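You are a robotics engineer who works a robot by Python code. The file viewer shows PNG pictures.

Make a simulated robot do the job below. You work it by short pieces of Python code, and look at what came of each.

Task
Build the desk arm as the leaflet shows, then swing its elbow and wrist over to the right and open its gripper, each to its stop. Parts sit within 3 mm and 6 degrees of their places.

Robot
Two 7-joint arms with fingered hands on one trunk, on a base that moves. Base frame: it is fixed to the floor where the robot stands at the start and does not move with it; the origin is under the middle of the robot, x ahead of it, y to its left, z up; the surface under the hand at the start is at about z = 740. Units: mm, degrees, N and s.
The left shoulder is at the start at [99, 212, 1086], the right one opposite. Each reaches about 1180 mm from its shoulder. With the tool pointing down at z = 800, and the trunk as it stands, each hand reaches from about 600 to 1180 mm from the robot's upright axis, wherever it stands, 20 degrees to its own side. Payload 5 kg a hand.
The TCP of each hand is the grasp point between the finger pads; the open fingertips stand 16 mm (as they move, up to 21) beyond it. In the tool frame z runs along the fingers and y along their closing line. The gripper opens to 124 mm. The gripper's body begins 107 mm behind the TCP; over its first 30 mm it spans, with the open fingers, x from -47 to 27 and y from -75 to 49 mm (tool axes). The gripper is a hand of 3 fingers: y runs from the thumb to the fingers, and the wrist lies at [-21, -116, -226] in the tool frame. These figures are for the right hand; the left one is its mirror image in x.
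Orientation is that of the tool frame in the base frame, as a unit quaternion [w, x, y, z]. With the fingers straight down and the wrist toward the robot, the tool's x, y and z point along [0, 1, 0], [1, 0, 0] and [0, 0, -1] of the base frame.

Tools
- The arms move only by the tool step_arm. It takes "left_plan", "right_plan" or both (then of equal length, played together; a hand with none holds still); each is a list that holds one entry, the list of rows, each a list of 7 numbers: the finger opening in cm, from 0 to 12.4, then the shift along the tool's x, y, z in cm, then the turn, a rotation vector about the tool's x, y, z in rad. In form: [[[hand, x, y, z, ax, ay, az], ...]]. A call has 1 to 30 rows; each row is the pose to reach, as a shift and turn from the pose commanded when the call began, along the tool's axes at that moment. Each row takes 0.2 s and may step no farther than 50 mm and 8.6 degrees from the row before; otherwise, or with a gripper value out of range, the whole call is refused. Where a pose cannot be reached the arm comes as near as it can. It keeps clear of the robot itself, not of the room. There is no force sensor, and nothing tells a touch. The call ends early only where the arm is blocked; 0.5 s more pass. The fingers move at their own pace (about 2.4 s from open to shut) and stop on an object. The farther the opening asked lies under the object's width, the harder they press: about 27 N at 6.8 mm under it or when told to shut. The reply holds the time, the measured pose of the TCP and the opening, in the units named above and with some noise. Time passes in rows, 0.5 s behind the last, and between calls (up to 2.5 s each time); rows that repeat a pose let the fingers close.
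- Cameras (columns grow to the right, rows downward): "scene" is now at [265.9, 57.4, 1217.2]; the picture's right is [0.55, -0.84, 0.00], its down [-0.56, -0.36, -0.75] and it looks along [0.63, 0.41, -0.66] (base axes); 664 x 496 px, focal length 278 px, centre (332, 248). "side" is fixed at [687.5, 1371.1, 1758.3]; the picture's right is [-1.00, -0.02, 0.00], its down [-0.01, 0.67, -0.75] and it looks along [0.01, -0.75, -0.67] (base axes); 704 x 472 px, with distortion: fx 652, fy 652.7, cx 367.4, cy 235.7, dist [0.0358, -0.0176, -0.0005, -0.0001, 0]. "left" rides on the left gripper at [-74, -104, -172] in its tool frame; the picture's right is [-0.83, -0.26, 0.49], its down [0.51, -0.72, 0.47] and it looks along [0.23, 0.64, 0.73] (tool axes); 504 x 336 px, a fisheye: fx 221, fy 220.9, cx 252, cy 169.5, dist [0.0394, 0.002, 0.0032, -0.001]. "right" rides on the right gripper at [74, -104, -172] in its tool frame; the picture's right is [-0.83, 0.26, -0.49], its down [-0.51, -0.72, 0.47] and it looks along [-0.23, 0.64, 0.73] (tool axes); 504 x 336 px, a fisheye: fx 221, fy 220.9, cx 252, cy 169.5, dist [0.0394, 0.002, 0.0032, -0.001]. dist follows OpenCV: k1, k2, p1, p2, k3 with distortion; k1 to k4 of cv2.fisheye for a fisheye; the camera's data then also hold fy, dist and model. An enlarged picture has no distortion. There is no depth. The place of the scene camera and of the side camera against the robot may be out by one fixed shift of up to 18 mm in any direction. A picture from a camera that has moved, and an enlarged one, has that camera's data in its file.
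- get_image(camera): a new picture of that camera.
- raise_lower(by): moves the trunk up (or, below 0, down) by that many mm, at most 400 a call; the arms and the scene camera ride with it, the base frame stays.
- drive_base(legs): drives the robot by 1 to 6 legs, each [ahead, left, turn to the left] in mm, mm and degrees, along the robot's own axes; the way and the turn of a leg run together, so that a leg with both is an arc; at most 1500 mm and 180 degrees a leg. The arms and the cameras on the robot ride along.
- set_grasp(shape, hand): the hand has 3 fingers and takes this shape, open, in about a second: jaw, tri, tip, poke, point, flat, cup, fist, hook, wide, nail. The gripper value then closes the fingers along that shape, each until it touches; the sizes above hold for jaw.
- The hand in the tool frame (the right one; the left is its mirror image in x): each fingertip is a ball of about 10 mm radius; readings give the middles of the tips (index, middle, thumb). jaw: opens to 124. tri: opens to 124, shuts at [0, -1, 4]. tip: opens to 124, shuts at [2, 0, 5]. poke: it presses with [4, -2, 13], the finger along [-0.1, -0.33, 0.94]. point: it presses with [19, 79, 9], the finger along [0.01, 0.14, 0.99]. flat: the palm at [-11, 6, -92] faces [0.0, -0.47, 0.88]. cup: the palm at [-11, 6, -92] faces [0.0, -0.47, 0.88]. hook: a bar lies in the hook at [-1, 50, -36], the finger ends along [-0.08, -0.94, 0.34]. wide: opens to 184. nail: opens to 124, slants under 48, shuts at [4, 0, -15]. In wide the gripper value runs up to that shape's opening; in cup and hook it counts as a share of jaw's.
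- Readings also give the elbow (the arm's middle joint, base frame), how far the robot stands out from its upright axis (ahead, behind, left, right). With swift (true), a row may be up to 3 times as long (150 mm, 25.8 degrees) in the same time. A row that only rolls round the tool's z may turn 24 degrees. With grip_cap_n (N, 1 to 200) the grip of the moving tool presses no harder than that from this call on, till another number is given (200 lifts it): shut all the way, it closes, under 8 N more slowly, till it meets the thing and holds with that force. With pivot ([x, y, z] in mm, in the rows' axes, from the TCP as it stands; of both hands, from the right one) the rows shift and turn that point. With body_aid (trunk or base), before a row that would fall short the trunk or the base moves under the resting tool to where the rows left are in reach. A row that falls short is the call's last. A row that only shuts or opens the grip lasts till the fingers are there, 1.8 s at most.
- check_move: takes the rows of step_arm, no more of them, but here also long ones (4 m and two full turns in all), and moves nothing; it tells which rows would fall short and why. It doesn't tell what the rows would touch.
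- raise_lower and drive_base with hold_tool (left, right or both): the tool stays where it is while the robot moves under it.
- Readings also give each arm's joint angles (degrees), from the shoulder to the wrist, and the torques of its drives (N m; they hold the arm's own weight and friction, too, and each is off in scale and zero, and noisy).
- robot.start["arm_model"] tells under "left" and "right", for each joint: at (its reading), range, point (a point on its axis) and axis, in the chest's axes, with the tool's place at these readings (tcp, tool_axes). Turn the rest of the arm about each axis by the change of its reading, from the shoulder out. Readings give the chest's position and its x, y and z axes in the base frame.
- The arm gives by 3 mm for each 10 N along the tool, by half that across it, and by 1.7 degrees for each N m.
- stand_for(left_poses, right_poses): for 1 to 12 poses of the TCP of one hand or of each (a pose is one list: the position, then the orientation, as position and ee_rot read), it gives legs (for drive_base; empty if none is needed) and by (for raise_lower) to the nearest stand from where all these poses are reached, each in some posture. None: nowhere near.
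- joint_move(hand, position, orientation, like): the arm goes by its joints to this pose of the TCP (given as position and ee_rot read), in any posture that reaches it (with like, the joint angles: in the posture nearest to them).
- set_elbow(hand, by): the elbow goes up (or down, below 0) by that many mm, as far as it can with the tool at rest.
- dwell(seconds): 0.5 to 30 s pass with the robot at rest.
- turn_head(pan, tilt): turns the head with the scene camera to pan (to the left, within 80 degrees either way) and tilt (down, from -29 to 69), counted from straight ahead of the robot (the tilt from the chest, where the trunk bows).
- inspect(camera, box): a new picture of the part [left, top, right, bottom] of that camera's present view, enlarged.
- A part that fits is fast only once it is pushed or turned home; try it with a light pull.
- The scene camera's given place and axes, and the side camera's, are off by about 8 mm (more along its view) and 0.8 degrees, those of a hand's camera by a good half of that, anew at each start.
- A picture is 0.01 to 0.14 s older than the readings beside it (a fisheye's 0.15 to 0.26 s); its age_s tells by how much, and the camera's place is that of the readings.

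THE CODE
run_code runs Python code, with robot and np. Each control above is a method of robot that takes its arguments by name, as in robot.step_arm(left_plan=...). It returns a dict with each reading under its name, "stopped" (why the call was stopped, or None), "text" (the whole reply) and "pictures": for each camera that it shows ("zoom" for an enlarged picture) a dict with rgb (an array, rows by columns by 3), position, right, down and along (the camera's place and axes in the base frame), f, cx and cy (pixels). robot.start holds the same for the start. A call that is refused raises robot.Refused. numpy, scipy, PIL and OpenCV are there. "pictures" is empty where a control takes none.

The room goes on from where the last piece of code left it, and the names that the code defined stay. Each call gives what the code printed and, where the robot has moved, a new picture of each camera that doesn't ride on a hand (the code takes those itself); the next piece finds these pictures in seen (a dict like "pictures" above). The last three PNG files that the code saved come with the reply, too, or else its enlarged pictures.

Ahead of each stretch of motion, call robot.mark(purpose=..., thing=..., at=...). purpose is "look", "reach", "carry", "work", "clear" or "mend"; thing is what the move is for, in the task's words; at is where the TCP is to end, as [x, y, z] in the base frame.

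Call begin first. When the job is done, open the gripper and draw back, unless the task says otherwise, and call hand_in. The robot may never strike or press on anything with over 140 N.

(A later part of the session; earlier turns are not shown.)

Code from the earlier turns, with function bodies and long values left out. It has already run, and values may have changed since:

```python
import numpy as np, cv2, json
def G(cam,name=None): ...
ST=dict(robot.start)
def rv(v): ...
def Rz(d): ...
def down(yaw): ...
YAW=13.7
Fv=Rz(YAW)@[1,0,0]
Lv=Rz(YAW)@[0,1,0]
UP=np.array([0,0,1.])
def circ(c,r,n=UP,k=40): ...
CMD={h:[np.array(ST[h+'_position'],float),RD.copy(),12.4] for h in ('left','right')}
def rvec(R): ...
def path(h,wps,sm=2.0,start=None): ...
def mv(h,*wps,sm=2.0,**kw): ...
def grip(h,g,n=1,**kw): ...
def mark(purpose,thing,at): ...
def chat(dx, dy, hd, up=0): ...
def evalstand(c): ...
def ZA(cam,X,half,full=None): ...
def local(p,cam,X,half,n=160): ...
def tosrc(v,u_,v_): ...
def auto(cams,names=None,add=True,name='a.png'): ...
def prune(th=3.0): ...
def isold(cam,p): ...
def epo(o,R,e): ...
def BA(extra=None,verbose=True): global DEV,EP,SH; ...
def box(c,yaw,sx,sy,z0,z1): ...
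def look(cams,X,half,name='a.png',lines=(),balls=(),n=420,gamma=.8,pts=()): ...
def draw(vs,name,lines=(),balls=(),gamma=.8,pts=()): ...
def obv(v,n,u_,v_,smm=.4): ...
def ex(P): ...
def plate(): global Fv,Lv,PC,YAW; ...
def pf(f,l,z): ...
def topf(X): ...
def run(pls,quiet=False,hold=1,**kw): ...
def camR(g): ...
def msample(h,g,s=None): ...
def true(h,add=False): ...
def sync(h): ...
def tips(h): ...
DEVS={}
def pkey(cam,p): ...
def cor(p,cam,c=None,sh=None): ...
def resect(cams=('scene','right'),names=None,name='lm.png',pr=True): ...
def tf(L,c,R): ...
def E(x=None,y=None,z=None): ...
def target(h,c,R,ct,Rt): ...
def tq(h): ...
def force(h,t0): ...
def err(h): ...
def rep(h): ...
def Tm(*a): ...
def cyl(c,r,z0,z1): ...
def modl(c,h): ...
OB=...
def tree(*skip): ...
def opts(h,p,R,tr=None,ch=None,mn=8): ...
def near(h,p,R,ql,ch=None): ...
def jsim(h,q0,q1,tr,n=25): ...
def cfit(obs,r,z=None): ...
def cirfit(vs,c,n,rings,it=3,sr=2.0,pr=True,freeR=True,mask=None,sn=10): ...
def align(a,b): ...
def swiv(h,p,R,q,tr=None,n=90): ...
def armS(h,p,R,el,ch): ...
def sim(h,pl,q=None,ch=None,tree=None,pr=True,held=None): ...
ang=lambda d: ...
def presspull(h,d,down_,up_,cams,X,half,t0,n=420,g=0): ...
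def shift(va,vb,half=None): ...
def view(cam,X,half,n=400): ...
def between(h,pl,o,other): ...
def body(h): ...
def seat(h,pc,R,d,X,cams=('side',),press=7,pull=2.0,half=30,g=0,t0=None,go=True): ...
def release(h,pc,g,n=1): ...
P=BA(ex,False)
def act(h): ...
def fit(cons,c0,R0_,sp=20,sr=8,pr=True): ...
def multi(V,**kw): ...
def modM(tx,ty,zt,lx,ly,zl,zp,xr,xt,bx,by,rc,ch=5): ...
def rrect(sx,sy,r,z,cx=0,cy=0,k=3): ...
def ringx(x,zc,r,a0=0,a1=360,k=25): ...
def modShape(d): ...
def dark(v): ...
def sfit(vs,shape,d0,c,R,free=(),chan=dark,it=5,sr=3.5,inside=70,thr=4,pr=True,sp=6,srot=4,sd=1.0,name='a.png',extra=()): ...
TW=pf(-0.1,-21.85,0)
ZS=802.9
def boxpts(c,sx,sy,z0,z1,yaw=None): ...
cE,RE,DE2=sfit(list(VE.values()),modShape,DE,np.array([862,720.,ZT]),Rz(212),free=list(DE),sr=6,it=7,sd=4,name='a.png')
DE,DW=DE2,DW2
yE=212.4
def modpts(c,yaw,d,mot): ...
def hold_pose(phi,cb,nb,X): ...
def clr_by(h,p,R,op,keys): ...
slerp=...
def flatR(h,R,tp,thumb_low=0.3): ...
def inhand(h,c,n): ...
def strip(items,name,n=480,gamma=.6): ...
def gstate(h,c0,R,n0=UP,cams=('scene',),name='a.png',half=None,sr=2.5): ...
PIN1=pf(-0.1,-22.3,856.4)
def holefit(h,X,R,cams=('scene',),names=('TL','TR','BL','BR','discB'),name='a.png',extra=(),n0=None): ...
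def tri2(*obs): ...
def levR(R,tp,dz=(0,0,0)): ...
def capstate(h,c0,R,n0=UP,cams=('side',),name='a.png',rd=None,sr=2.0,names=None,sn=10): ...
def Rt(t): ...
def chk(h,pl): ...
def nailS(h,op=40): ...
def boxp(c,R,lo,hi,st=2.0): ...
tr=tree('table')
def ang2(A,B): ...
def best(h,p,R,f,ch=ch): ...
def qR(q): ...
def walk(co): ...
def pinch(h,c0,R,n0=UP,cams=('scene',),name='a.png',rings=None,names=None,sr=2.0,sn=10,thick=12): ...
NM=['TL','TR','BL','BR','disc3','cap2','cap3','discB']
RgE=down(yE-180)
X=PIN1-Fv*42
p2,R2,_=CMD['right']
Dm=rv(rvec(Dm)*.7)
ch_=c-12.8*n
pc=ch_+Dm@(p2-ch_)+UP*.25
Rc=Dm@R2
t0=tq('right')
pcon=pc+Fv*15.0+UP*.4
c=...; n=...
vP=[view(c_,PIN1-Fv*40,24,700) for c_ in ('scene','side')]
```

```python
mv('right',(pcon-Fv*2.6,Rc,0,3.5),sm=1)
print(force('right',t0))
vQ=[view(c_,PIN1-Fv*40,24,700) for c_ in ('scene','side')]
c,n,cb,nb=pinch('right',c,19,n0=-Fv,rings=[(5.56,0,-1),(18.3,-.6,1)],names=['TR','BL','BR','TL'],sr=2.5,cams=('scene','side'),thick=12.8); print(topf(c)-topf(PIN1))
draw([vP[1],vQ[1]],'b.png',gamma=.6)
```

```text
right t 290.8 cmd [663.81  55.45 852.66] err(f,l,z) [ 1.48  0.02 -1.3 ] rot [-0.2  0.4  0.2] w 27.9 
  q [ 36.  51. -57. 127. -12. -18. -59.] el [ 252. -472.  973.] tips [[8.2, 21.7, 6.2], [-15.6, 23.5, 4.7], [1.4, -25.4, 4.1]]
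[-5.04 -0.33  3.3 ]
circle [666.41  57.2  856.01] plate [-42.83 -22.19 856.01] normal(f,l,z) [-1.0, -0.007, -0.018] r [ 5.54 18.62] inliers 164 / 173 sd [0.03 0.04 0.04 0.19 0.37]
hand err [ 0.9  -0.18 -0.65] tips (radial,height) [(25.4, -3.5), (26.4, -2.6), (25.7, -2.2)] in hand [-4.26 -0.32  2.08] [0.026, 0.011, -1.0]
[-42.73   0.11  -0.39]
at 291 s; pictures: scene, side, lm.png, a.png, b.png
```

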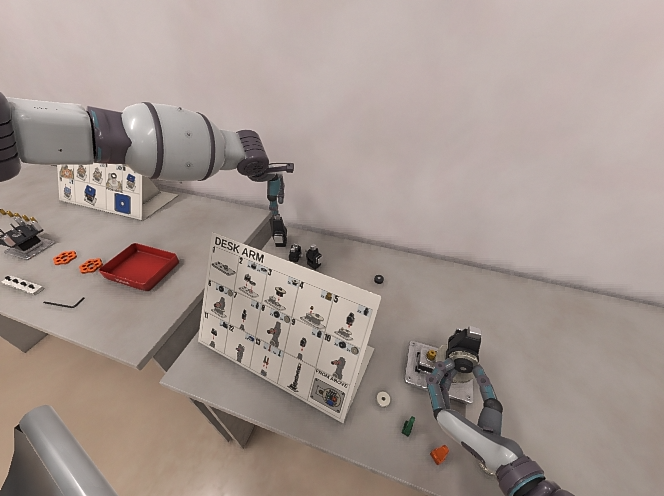

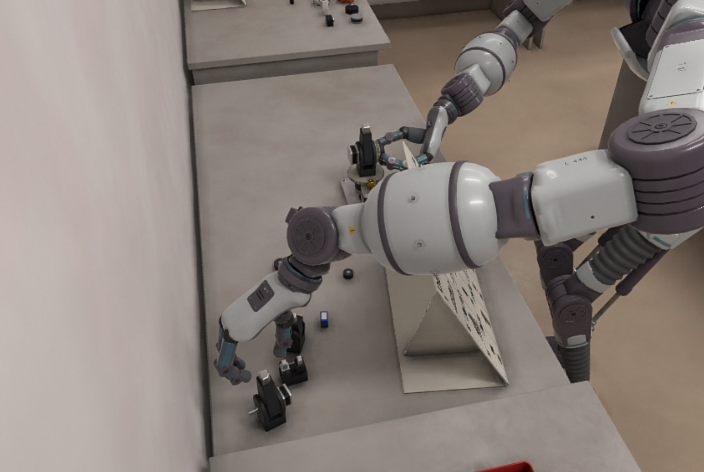

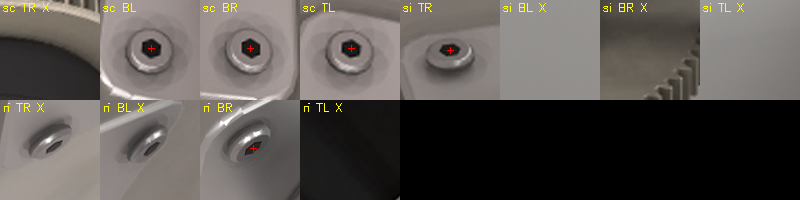

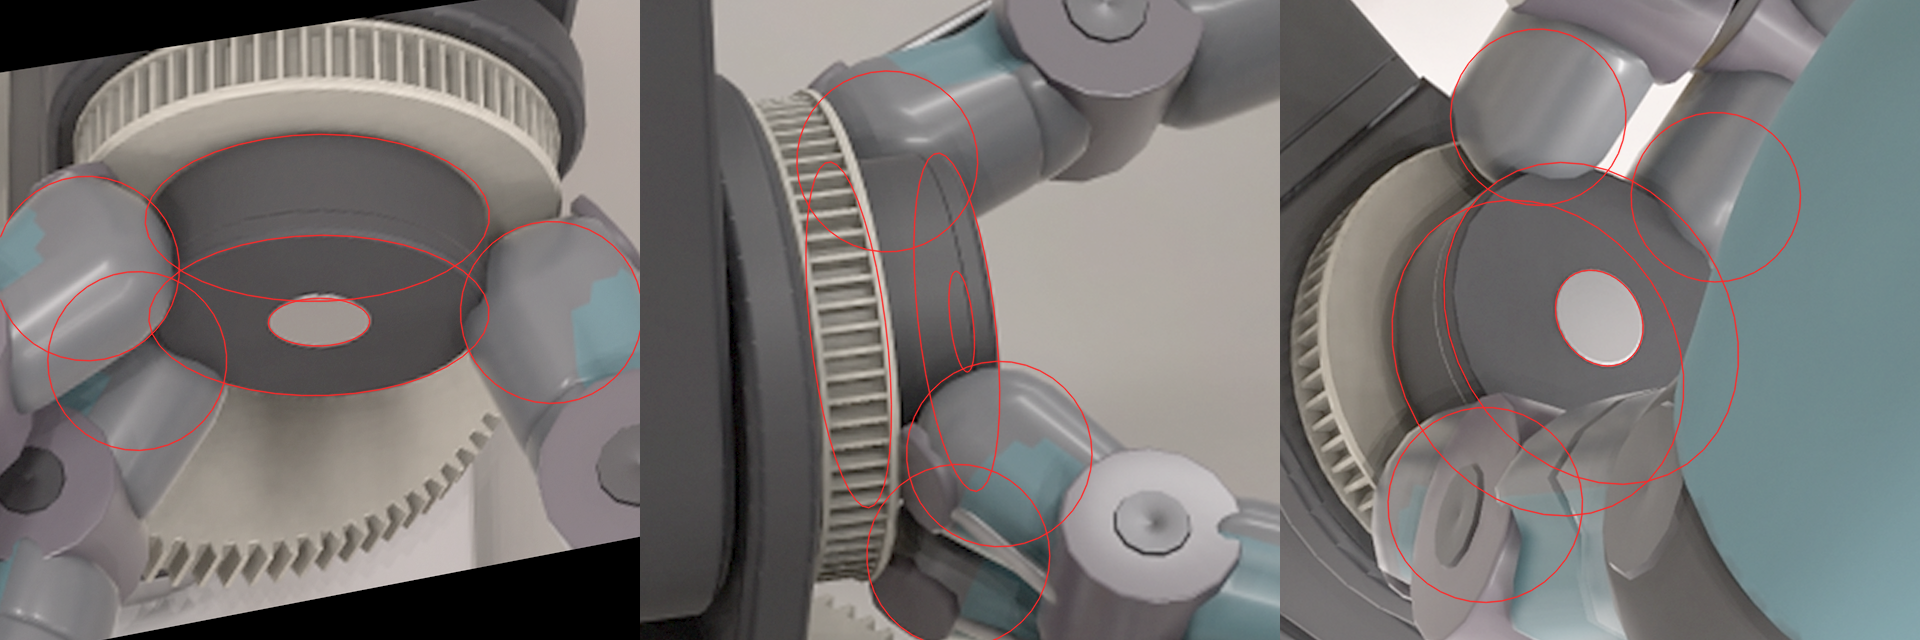

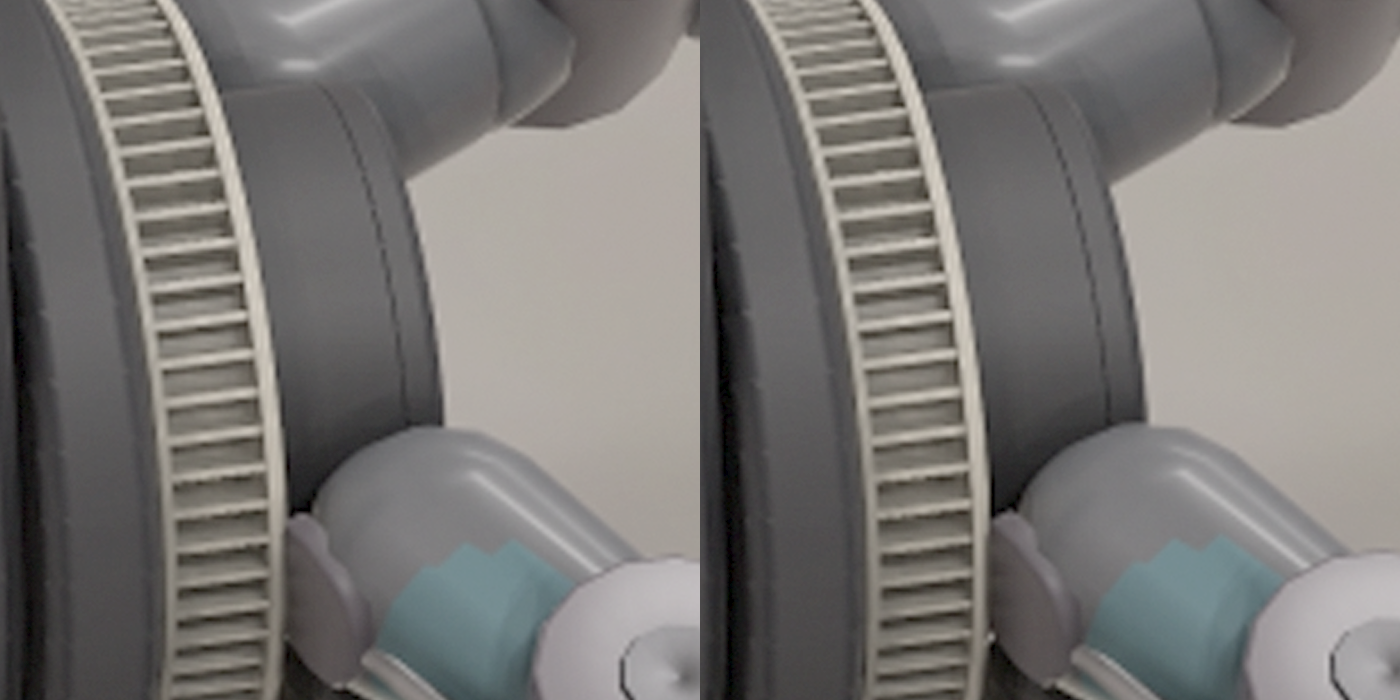

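```python
pcB=P['discB'].copy(); RgB=down(100)
p0_=pcon-Fv*.4
plR=[(p0_,Rc,0),(p0_,Rc,4.6),(p0_-Fv*1,Rc,4.6)]+path('right',[(p0_-Fv*30+UP*4,Rc,4.6,14),(np.array([610,-20,880.]),slerp(Rc,RgB,.35),5.0,25),(pcB+[0,-5,75],RgB,5.0,25)],start=[p0_-Fv*1,Rc,4.6])
oR=sim('right',plR,tree=tr); print([int(x[4]) for x in oR]); print([int(x[3]) for x in oR]); chk('right',plR)
assert min(x[4] for x in oR[6:])>8
mark('clear','large cap',pcB+[0,-5,75])
run({'right':plR})
resect(('scene','side','left'),names=NM)
cE0=np.array([cE[0],cE[1],739.5])
vw=[view(c_,cE0+[0,0,62],85,640) for c_ in ('scene','side','left')]
cE2,RE2,_=sfit(vw,modShape,DE,cE0,Rz(yE)); print(cE,yE,DE)
```

```text
right 20 rows; end q [ 67.  60. -66. 121.  90. -60. -51.] elbow [ 357. -518. 1095.] maxerr 0.3 margin 4 hand -6 arm 127 dq 10
[-6, 0, 1, 2, 6, 8, 17, 28, 37, 48, 55, 58, 57, 55, 54, 52, 51, 51, 51, 51]
[17, 17, 17, 16, 15, 14, 11, 8, 6, 4, 4, 5, 6, 8, 10, 13, 16, 19, 22, 22]
every row is in reach
right fingertips at the last pose, as now bent (base frame): [[567.0, -34.0, 818.0], [590.0, -28.0, 818.0], [582.0, -79.0, 819.0]]
right t 296.2 cmd [577.62 -53.17 823.24] err(f,l,z) [ 0.33 -0.76  0.68] rot [ 0.  -0.1  0.4] w 48.8 
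  q [ 67.  59. -67. 120.  90. -60. -52.] el [ 358. -517. 1096.] tips [[9.2, 34.9, 4.7], [-15.8, 35.0, 5.3], [0.1, -36.1, 4.1]]
scene dev [-0.11  0.   -0.19 -0.   -0.01  0.01] {'TL': 0.1, 'BL': 0.2, 'BR': 0.0, 'disc3': 0.1, 'cap2': 0.2, 'discB': 0.1}
side dev [ 0.01 -0.01 -0.01  0.01  0.   -0.  ] {'TR': 0.0, 'cap3': 0.0}
left no landmarks
sfit [860.91 720.83 739.36] plate [306.08 574.88 739.36] rot(f,l,z) ('yaw', np.float64(-147.54925641234533), array([0., 0., 1.])) inl 236 / 257 {} sd [0.09 0.09 0.09 0.08 0.07 0.17]
[860.9  721.13 739.6 ] 212.4 {'bx': np.float64(40.24523964927477), 'by': np.float64(37.63836949567459), 'bh': np.float64(20.58963802924185), 'lx': np.float64(21.518065422276614), 'ly': np.float64(26.26554723292239), 'lw': np.float64(41.06769565373311), 'zl': np.float64(113.92785410716493), 'zp': np.float64(47.6587173985969), 'rc': np.float64(23.73027433337111)}
at 296 s; pictures: scene, side, lm.png, a.png
```

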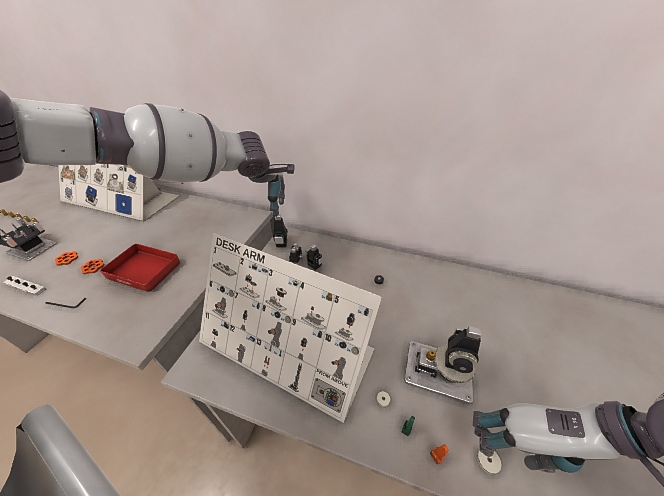

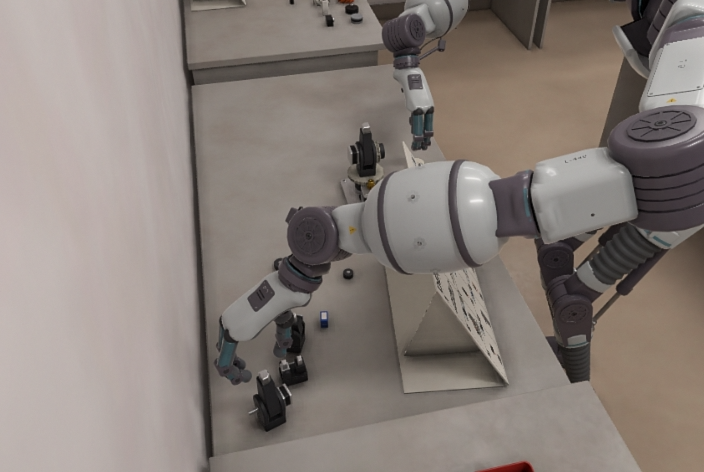

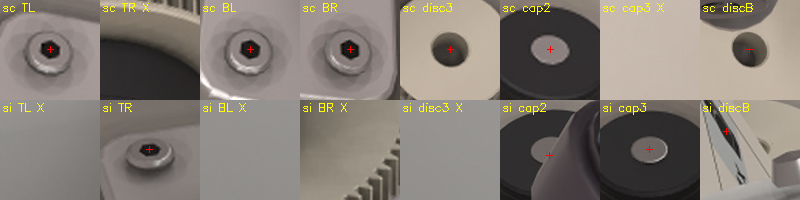

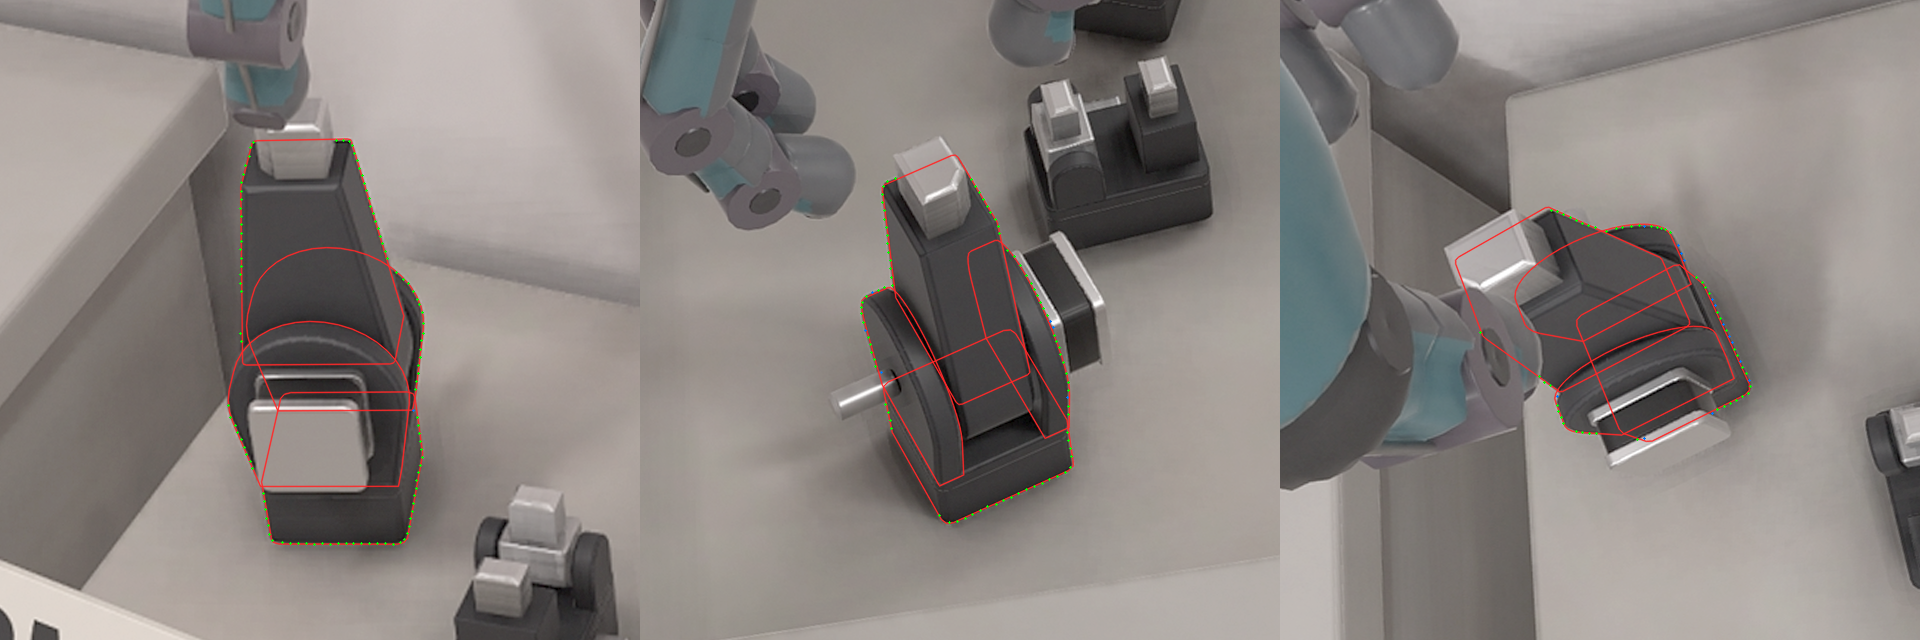

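```python
p_,R_,_=CMD['left']; e_=Rz(YAW)@err('left'); print(e_)
pgE=np.array([cE2[0],cE2[1],837.0])-RgE@np.array([3.3,0.3,0])-e_*[.6,.6,0]
mark('reach','elbow module',pgE)
mv('left',(pgE+[0,0,35],RgE,4.0,20),(pgE,RgE,4.0,14),sm=1.5,hold=0,quiet=True)
grip('left',0,n=1,hold=1,grip_cap_n=200)
assert 10<ST['left_gripper_width']<24
mark('carry','elbow module',TW+[0,0,1016])
mv('left',(pgE+[0,0,25],RgE,0,9),sm=1.5)
resect(('scene','side'),names=['TL','TR','BL','BR','cap3','disc3'],pr=False)
vw=[view(c_,cE0+[0,0,85],85,640) for c_ in ('scene','side')]
cE3,RE3,_=sfit(vw,modShape,DE,cE2+[0,0,25],Rz(yE))
p_,R_,_=CMD['left']; print('in hand',R_.T@(cE3-p_))
```

```text
[ 1.09 -0.02  0.65]
left t 299.7 cmd [861.77 717.89 837.  ] err(f,l,z) [-0.28  0.61 -1.46] rot [-0.1  0.2 -0.1] w 20.8 
  q [ 115.   68. -122.   83.   54.  -41.   73.] el [ 368.  734. 1277.] tips [[-8.5, 19.4, 3.9], [16.1, 18.0, 3.6], [1.2, -17.9, 2.8]]
left t 301.1 cmd [861.77 717.89 862.  ] err(f,l,z) [-0.14  1.34  0.41] rot [-0.1 -0.  -0.1] w 18.2 
  q [ 117.   69. -121.   85.   55.  -43.   71.] el [ 358.  734. 1283.] tips [[-8.5, 19.4, 3.9], [15.0, 17.4, 4.1], [-1.5, -18.4, 3.1]]
sfit [861.94 720.49 765.85] plate [306.99 574.31 765.85] rot(f,l,z) ('yaw', np.float64(-145.34706362844054), array([-0.01,  0.01,  1.  ])) inl 133 / 163 {} sd [0.07 0.08 0.12 0.12 0.08 0.19]
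in hand [ 2.11  1.53 96.15]
at 301 s; pictures: scene, side, lm.png, a.png
```

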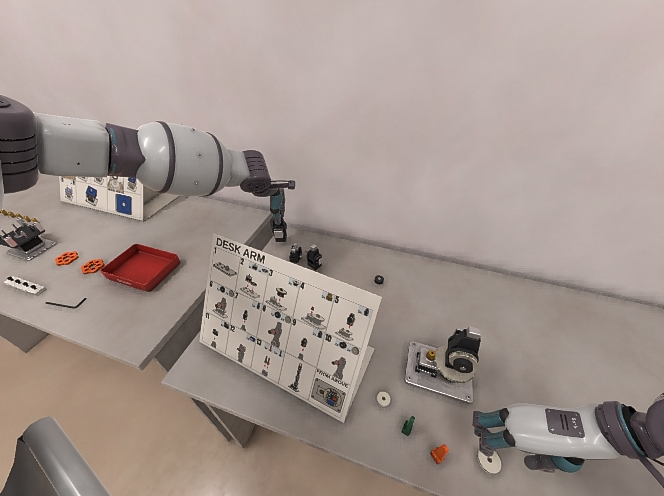

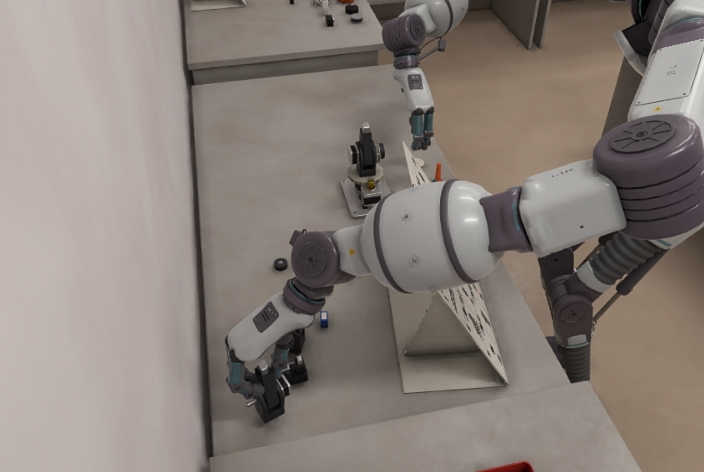

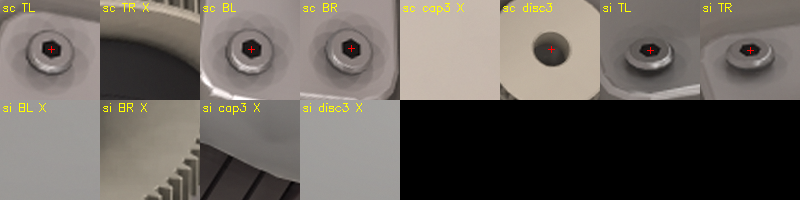

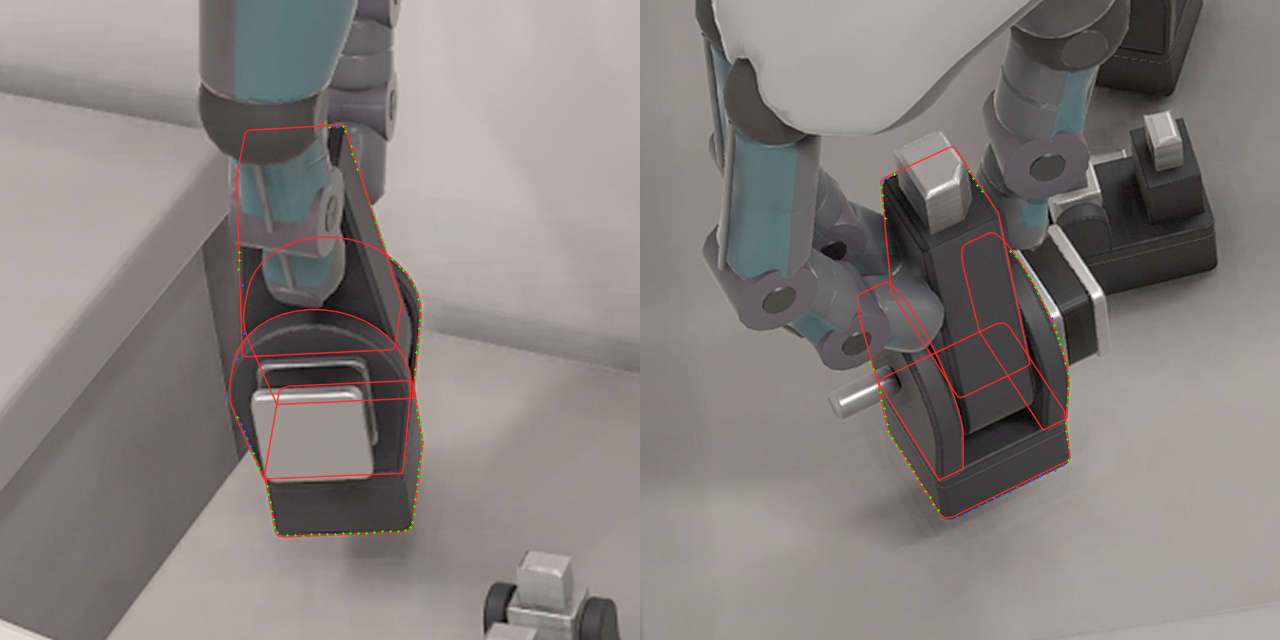

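```python
TW=pf(-0.1,-22.3,0); ZE=ZS+115.6
OB.pop('elb'); tr=tree('table')
pe,Re=target('left',cE3,RE3,TW+[0,0,ZE+14.8+8],Rz(YAW))
y0=ang(R_[:,1]); tot=((ang(Re[:,1])-y0)%360)-360; print(y0,tot)
Dres=Re@(Rz(tot)@R_).T
def Ry(t): return rv(rvec(Dres)*t)@Rz(tot*t)@R_
wps=[(p_+[-8,-15,85],Ry(0.0),0,25),(np.array([830,560,1030.]),Ry(.14),0,38),(np.array([790,330,1085.]),Ry(.55),0,38),(np.array([730,130,1080.]),Ry(.92),0,34),(pe+[0,0,14],Re,0,22),(pe,Re,0,10)]
pl=path('left',wps,sm=2.5); o=sim('left',pl,tree=tr); print([int(x[4]) for x in o]); print([int(x[5]) for x in o]); print([int(x[3]) for x in o]); chk('left',pl)
MP=modpts(cE3,ang(RE3[:,0]),DE,20); MPb=(MP-p_)@R_
print([int(tr.query(MPb@R.T+p)[0].min()) for p,R,g in pl], between('left',pl,o,body('right')))
```

```text
32.399999999999984 -200.6849812464652
left 36 rows; end q [ 117.   24.  -98.   90.  129.  -92. -105.] elbow [ 609.  462. 1311.] maxerr 0.2 margin 23 hand 45 arm 82 dq 9
[45, 47, 50, 54, 61, 72, 84, 94, 104, 113, 121, 130, 140, 150, 162, 174, 174, 173, 173, 171, 162, 152, 142, 134, 129, 127, 127, 131, 136, 132, 124, 115, 106, 97, 92, 89]
[82, 92, 108, 125, 139, 153, 166, 180, 192, 199, 204, 207, 210, 214, 217, 221, 214, 208, 201, 194, 189, 185, 182, 181, 180, 181, 184, 188, 194, 202, 212, 223, 232, 225, 221, 220]
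[26, 26, 26, 27, 28, 28, 29, 30, 30, 31, 31, 31, 32, 33, 34, 36, 37, 39, 40, 42, 39, 37, 35, 34, 32, 32, 31, 31, 29, 27, 25, 24, 23, 22, 23, 23]
every row is in reach
left fingertips at the last pose, as now bent (base frame): [[688.0, 75.0, 1033.0], [693.0, 53.0, 1034.0], [725.0, 76.0, 1034.0]]
[34, 32, 33, 47, 64, 81, 74, 83, 99, 109, 114, 121, 130, 141, 155, 162, 160, 155, 151, 147, 142, 134, 123, 115, 109, 106, 106, 87, 69, 55, 44, 35, 26, 17, 11, 9] 110.01719883652055
at 301 s; pictures: scene, side
```

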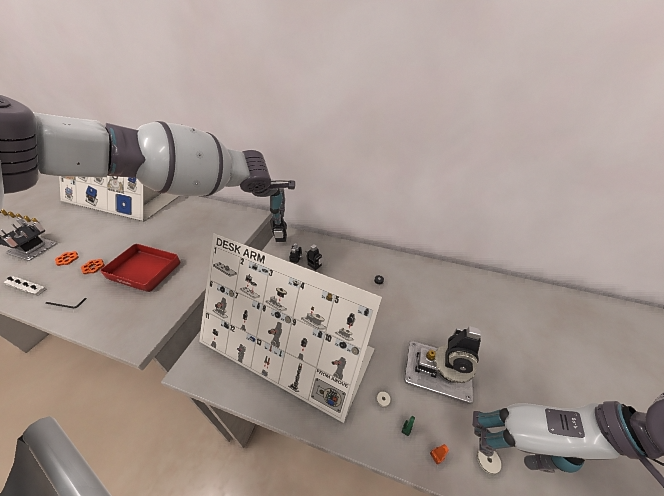

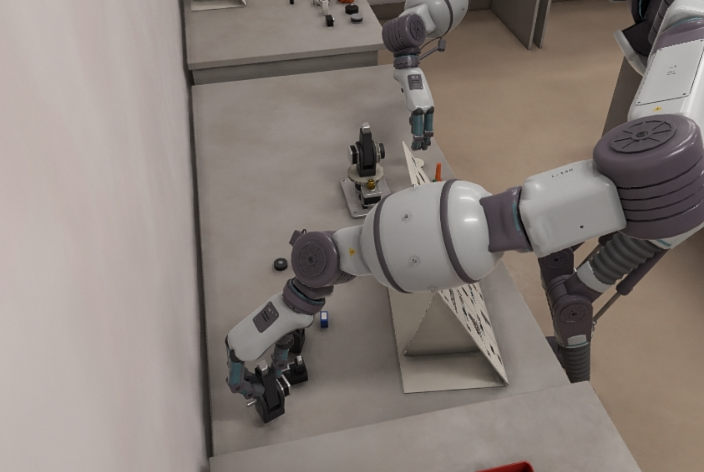

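```python
def tenon(c,sx,sy,z0,z1,chf=3.5):
    pts=[(-sx/2,-sy/2),(-sx/2,sy/2),(sx/2,sy/2),(sx/2,-sy/2+chf),(sx/2-chf,-sy/2),(-sx/2,-sy/2)]
    return [np.array([c*[1,1,0]+Fv*a+Lv*b+UP*z for a,b in pts]) for z in (z0,z1)]
vs=look(['scene','side'],TW+[0,0,922],26,name='b.png',n=700,gamma=.7,lines=tenon(TW,16,22,ZE,ZE+14.8)+tenon(TW,21.7,31.7,ZE,ZE,0.01))
run({'left':pl})
resect(('scene','side'),names=['TL','TR','BL','BR','cap3','cap2','disc3'],pr=False)
vw=[view(c_,TW+[0,0,985],75,800) for c_ in ('scene','side')]
cE4,RE4,_=sfit(vw,modShape,DE,TW+[0,0,ZE+22.8],Rz(YAW)); print(topf(cE4)-topf(TW))
```

```text
left t 309.1 cmd [ 708.27   71.28 1037.41] err(f,l,z) [ 0.52  0.21 -0.85] rot [ 0.2 -0.   0. ] w 18.7 
  q [ 116.   24.  -98.   90.  130.  -92. -105.] el [ 607.  462. 1313.] tips [[-7.7, 17.2, 3.7], [14.7, 18.3, 3.3], [-0.7, -17.6, 3.4]]
sfit [707.34  68.31 940.67] plate [ -0.42 -21.29 940.67] rot(f,l,z) [-0.13  0.13 -1.04] inl 164 / 170 {} sd [0.08 0.08 0.09 0.08 0.09 0.18]
[ -0.32   1.01 940.67]
at 309 s; pictures: scene, side, b.png, lm.png, a.png
```

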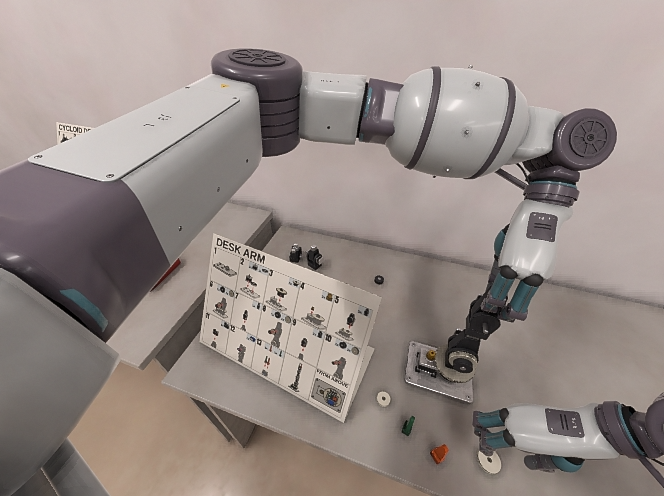

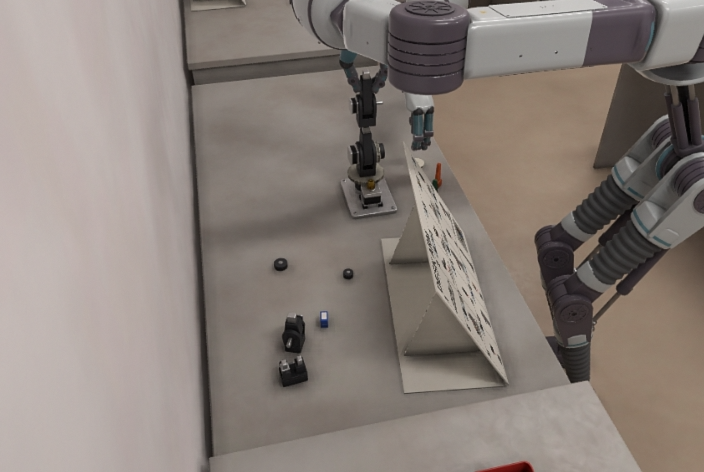

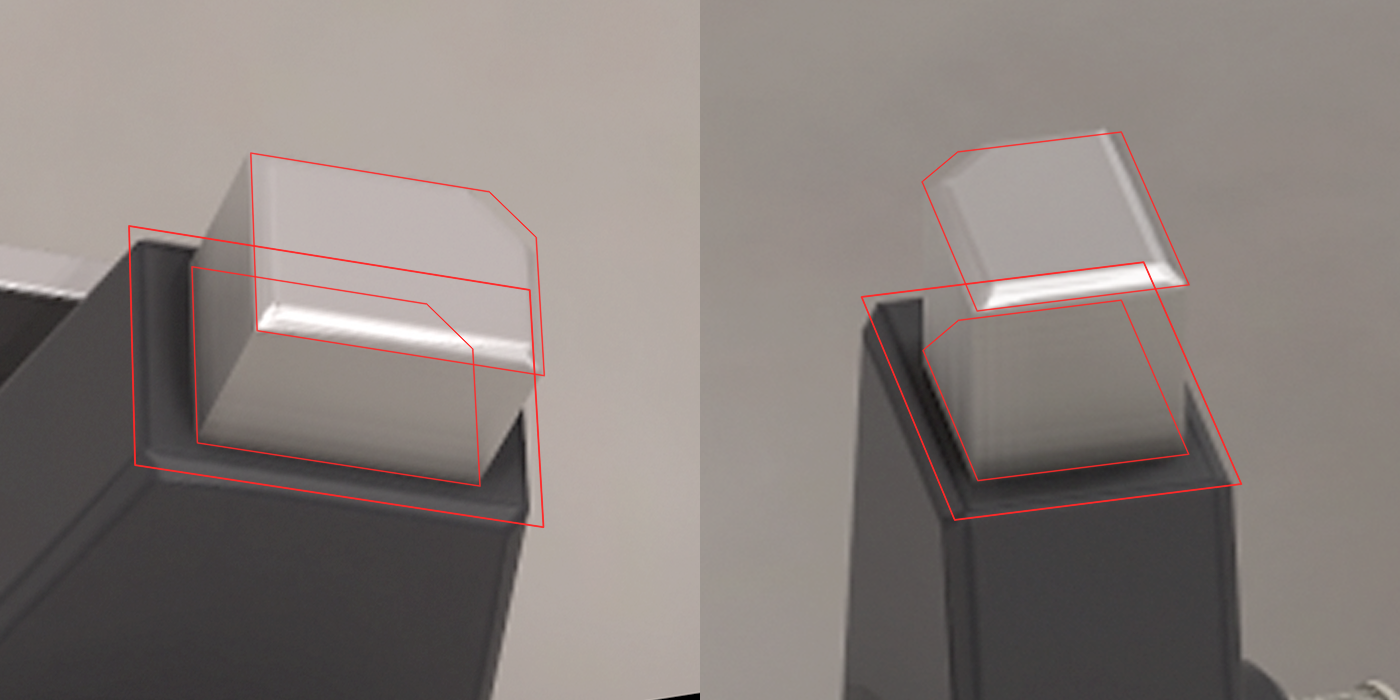

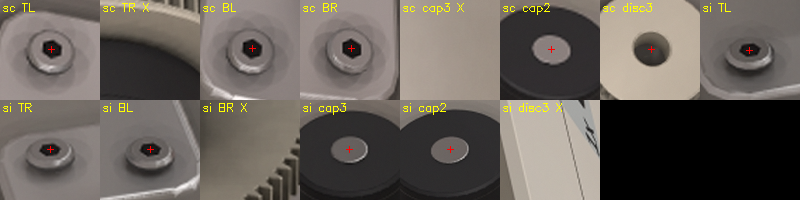

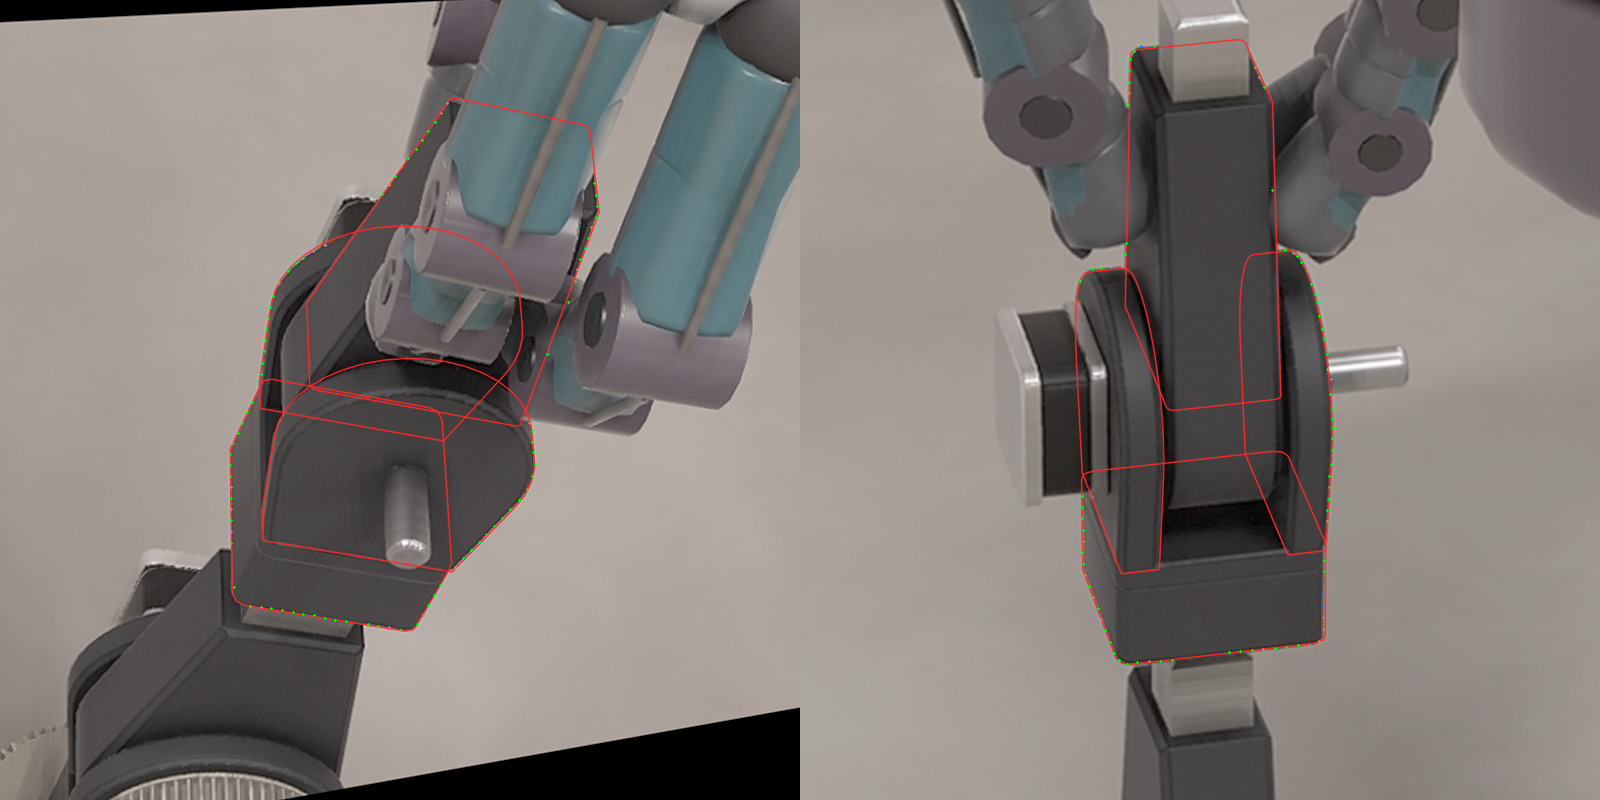

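```python
pc,Rc=target('left',cE4,RE4,TW+[0,0,ZE],Rz(YAW)); t0=tq('left')
mv('left',(pc+[0,0,18],Rc,0,3,2),(pc+[0,0,1.5],Rc,0,4),sm=1.2)
print(force('left',t0))
vw=[view(c_,TW+[0,0,965],75,800) for c_ in ('scene','side')]
cE5,RE5,_=sfit(vw,modShape,DE,TW+[0,0,ZE+1.5],Rz(YAW)); print(topf(cE5)-topf(TW),ZE)
```

```text
left t 310.8 cmd [ 708.62   70.13 1016.75] err(f,l,z) [-0.01  0.8   0.14] rot [ 0.   0.2 -0.2] w 18.7 
  q [ 116.   24.  -99.   89.  129.  -90. -105.] el [ 609.  461. 1304.] tips [[-7.7, 17.2, 3.7], [14.7, 18.3, 3.3], [-1.3, -18.0, 2.4]]
[-0.42 -0.61 -0.25]
sfit [707.99  67.45 920.98] plate [  0.01 -22.29 920.98] rot(f,l,z) [ 0.03  0.07 -0.29] inl 133 / 141 {} sd [0.09 0.09 0.13 0.09 0.09 0.19]
[  0.11   0.01 920.98] 918.5
at 311 s; pictures: scene, side, a.png
```

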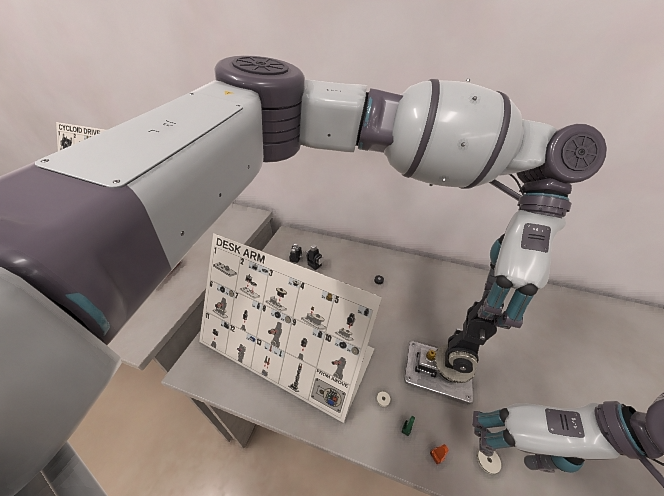

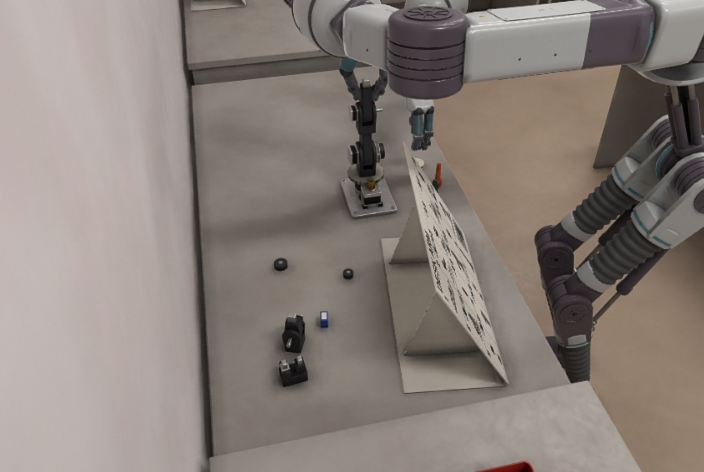

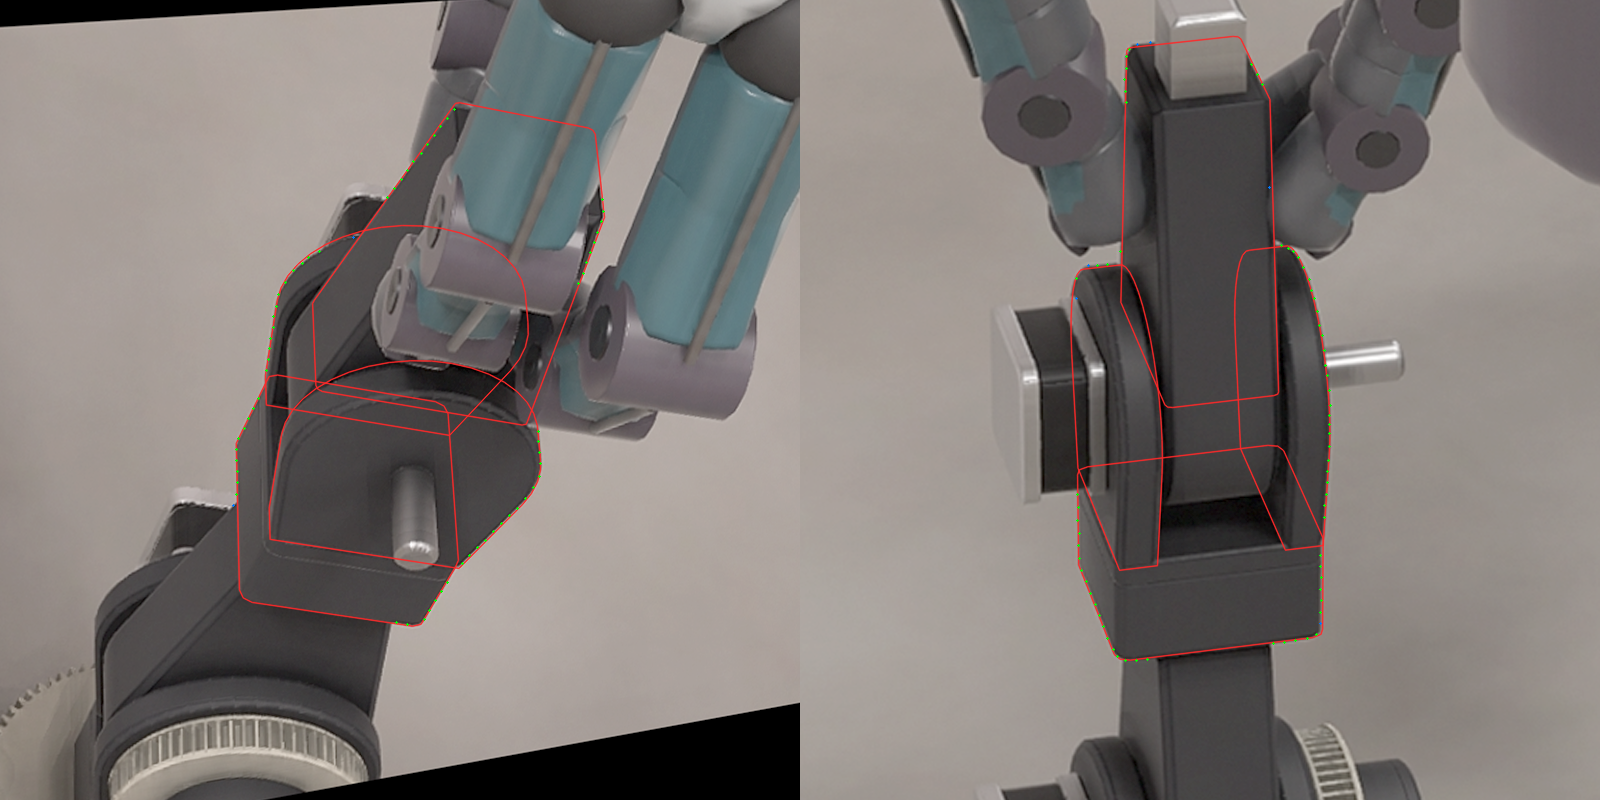

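```python
def modseat(h,pfree,Rc,cfree,zhome,shape,D,X,half=75,press=7,pull=2.0,cams=('scene','side')):
    """pfree: hand command at which the part hangs free at cfree"""
    pcon=pfree-UP*(cfree[2]-zhome)
    mv(h,(pcon-UP*press,Rc,0,3),sm=1,quiet=True); print('press',err(h),force(h,t0),ST[h+'_gripper_width'])
    va=[view(c_,X,half,800) for c_ in cams]; c1,R1,_=sfit(va,shape,D,np.r_[cfree[:2],zhome],Rz(YAW))
    pcon=pfree-UP*(cfree[2]-c1[2])
    mv(h,(pcon+UP*pull,Rc,0,3.5),sm=1,quiet=True); print('pull',err(h),force(h,t0),ST[h+'_gripper_width'])
    vb=[view(c_,X,half,800) for c_ in cams]; c2,R2,_=sfit(vb,shape,D,c1,Rz(YAW))
    print('moved by pull',c2-c1); return pcon,c1,c2
mark('work','elbow module',pc)
pcon,c1,c2=modseat('left',CMD['left'][0],Rc,cE5,ZE,modShape,DE,TW+[0,0,965])
```

```text
press [-0.4   0.46  6.52] [ -3.94  -1.33 -17.02] 19.2
sfit [707.87  67.49 919.08] plate [ -0.1  -22.22 919.08] rot(f,l,z) [ 0.23 -0.01 -0.16] inl 132 / 142 {} sd [0.09 0.09 0.15 0.08 0.09 0.2 ]
pull [ 0.22  0.   -1.62] [-3.11 -0.48  4.44] 18.4
sfit [707.92  67.62 919.17] plate [ -0.03 -22.1  919.17] rot(f,l,z) [ 0.15  0.01 -0.1 ] inl 135 / 145 {} sd [0.09 0.09 0.14 0.08 0.09 0.2 ]
moved by pull [0.04 0.14 0.09]
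at 313 s; pictures: scene, side, a.png
```

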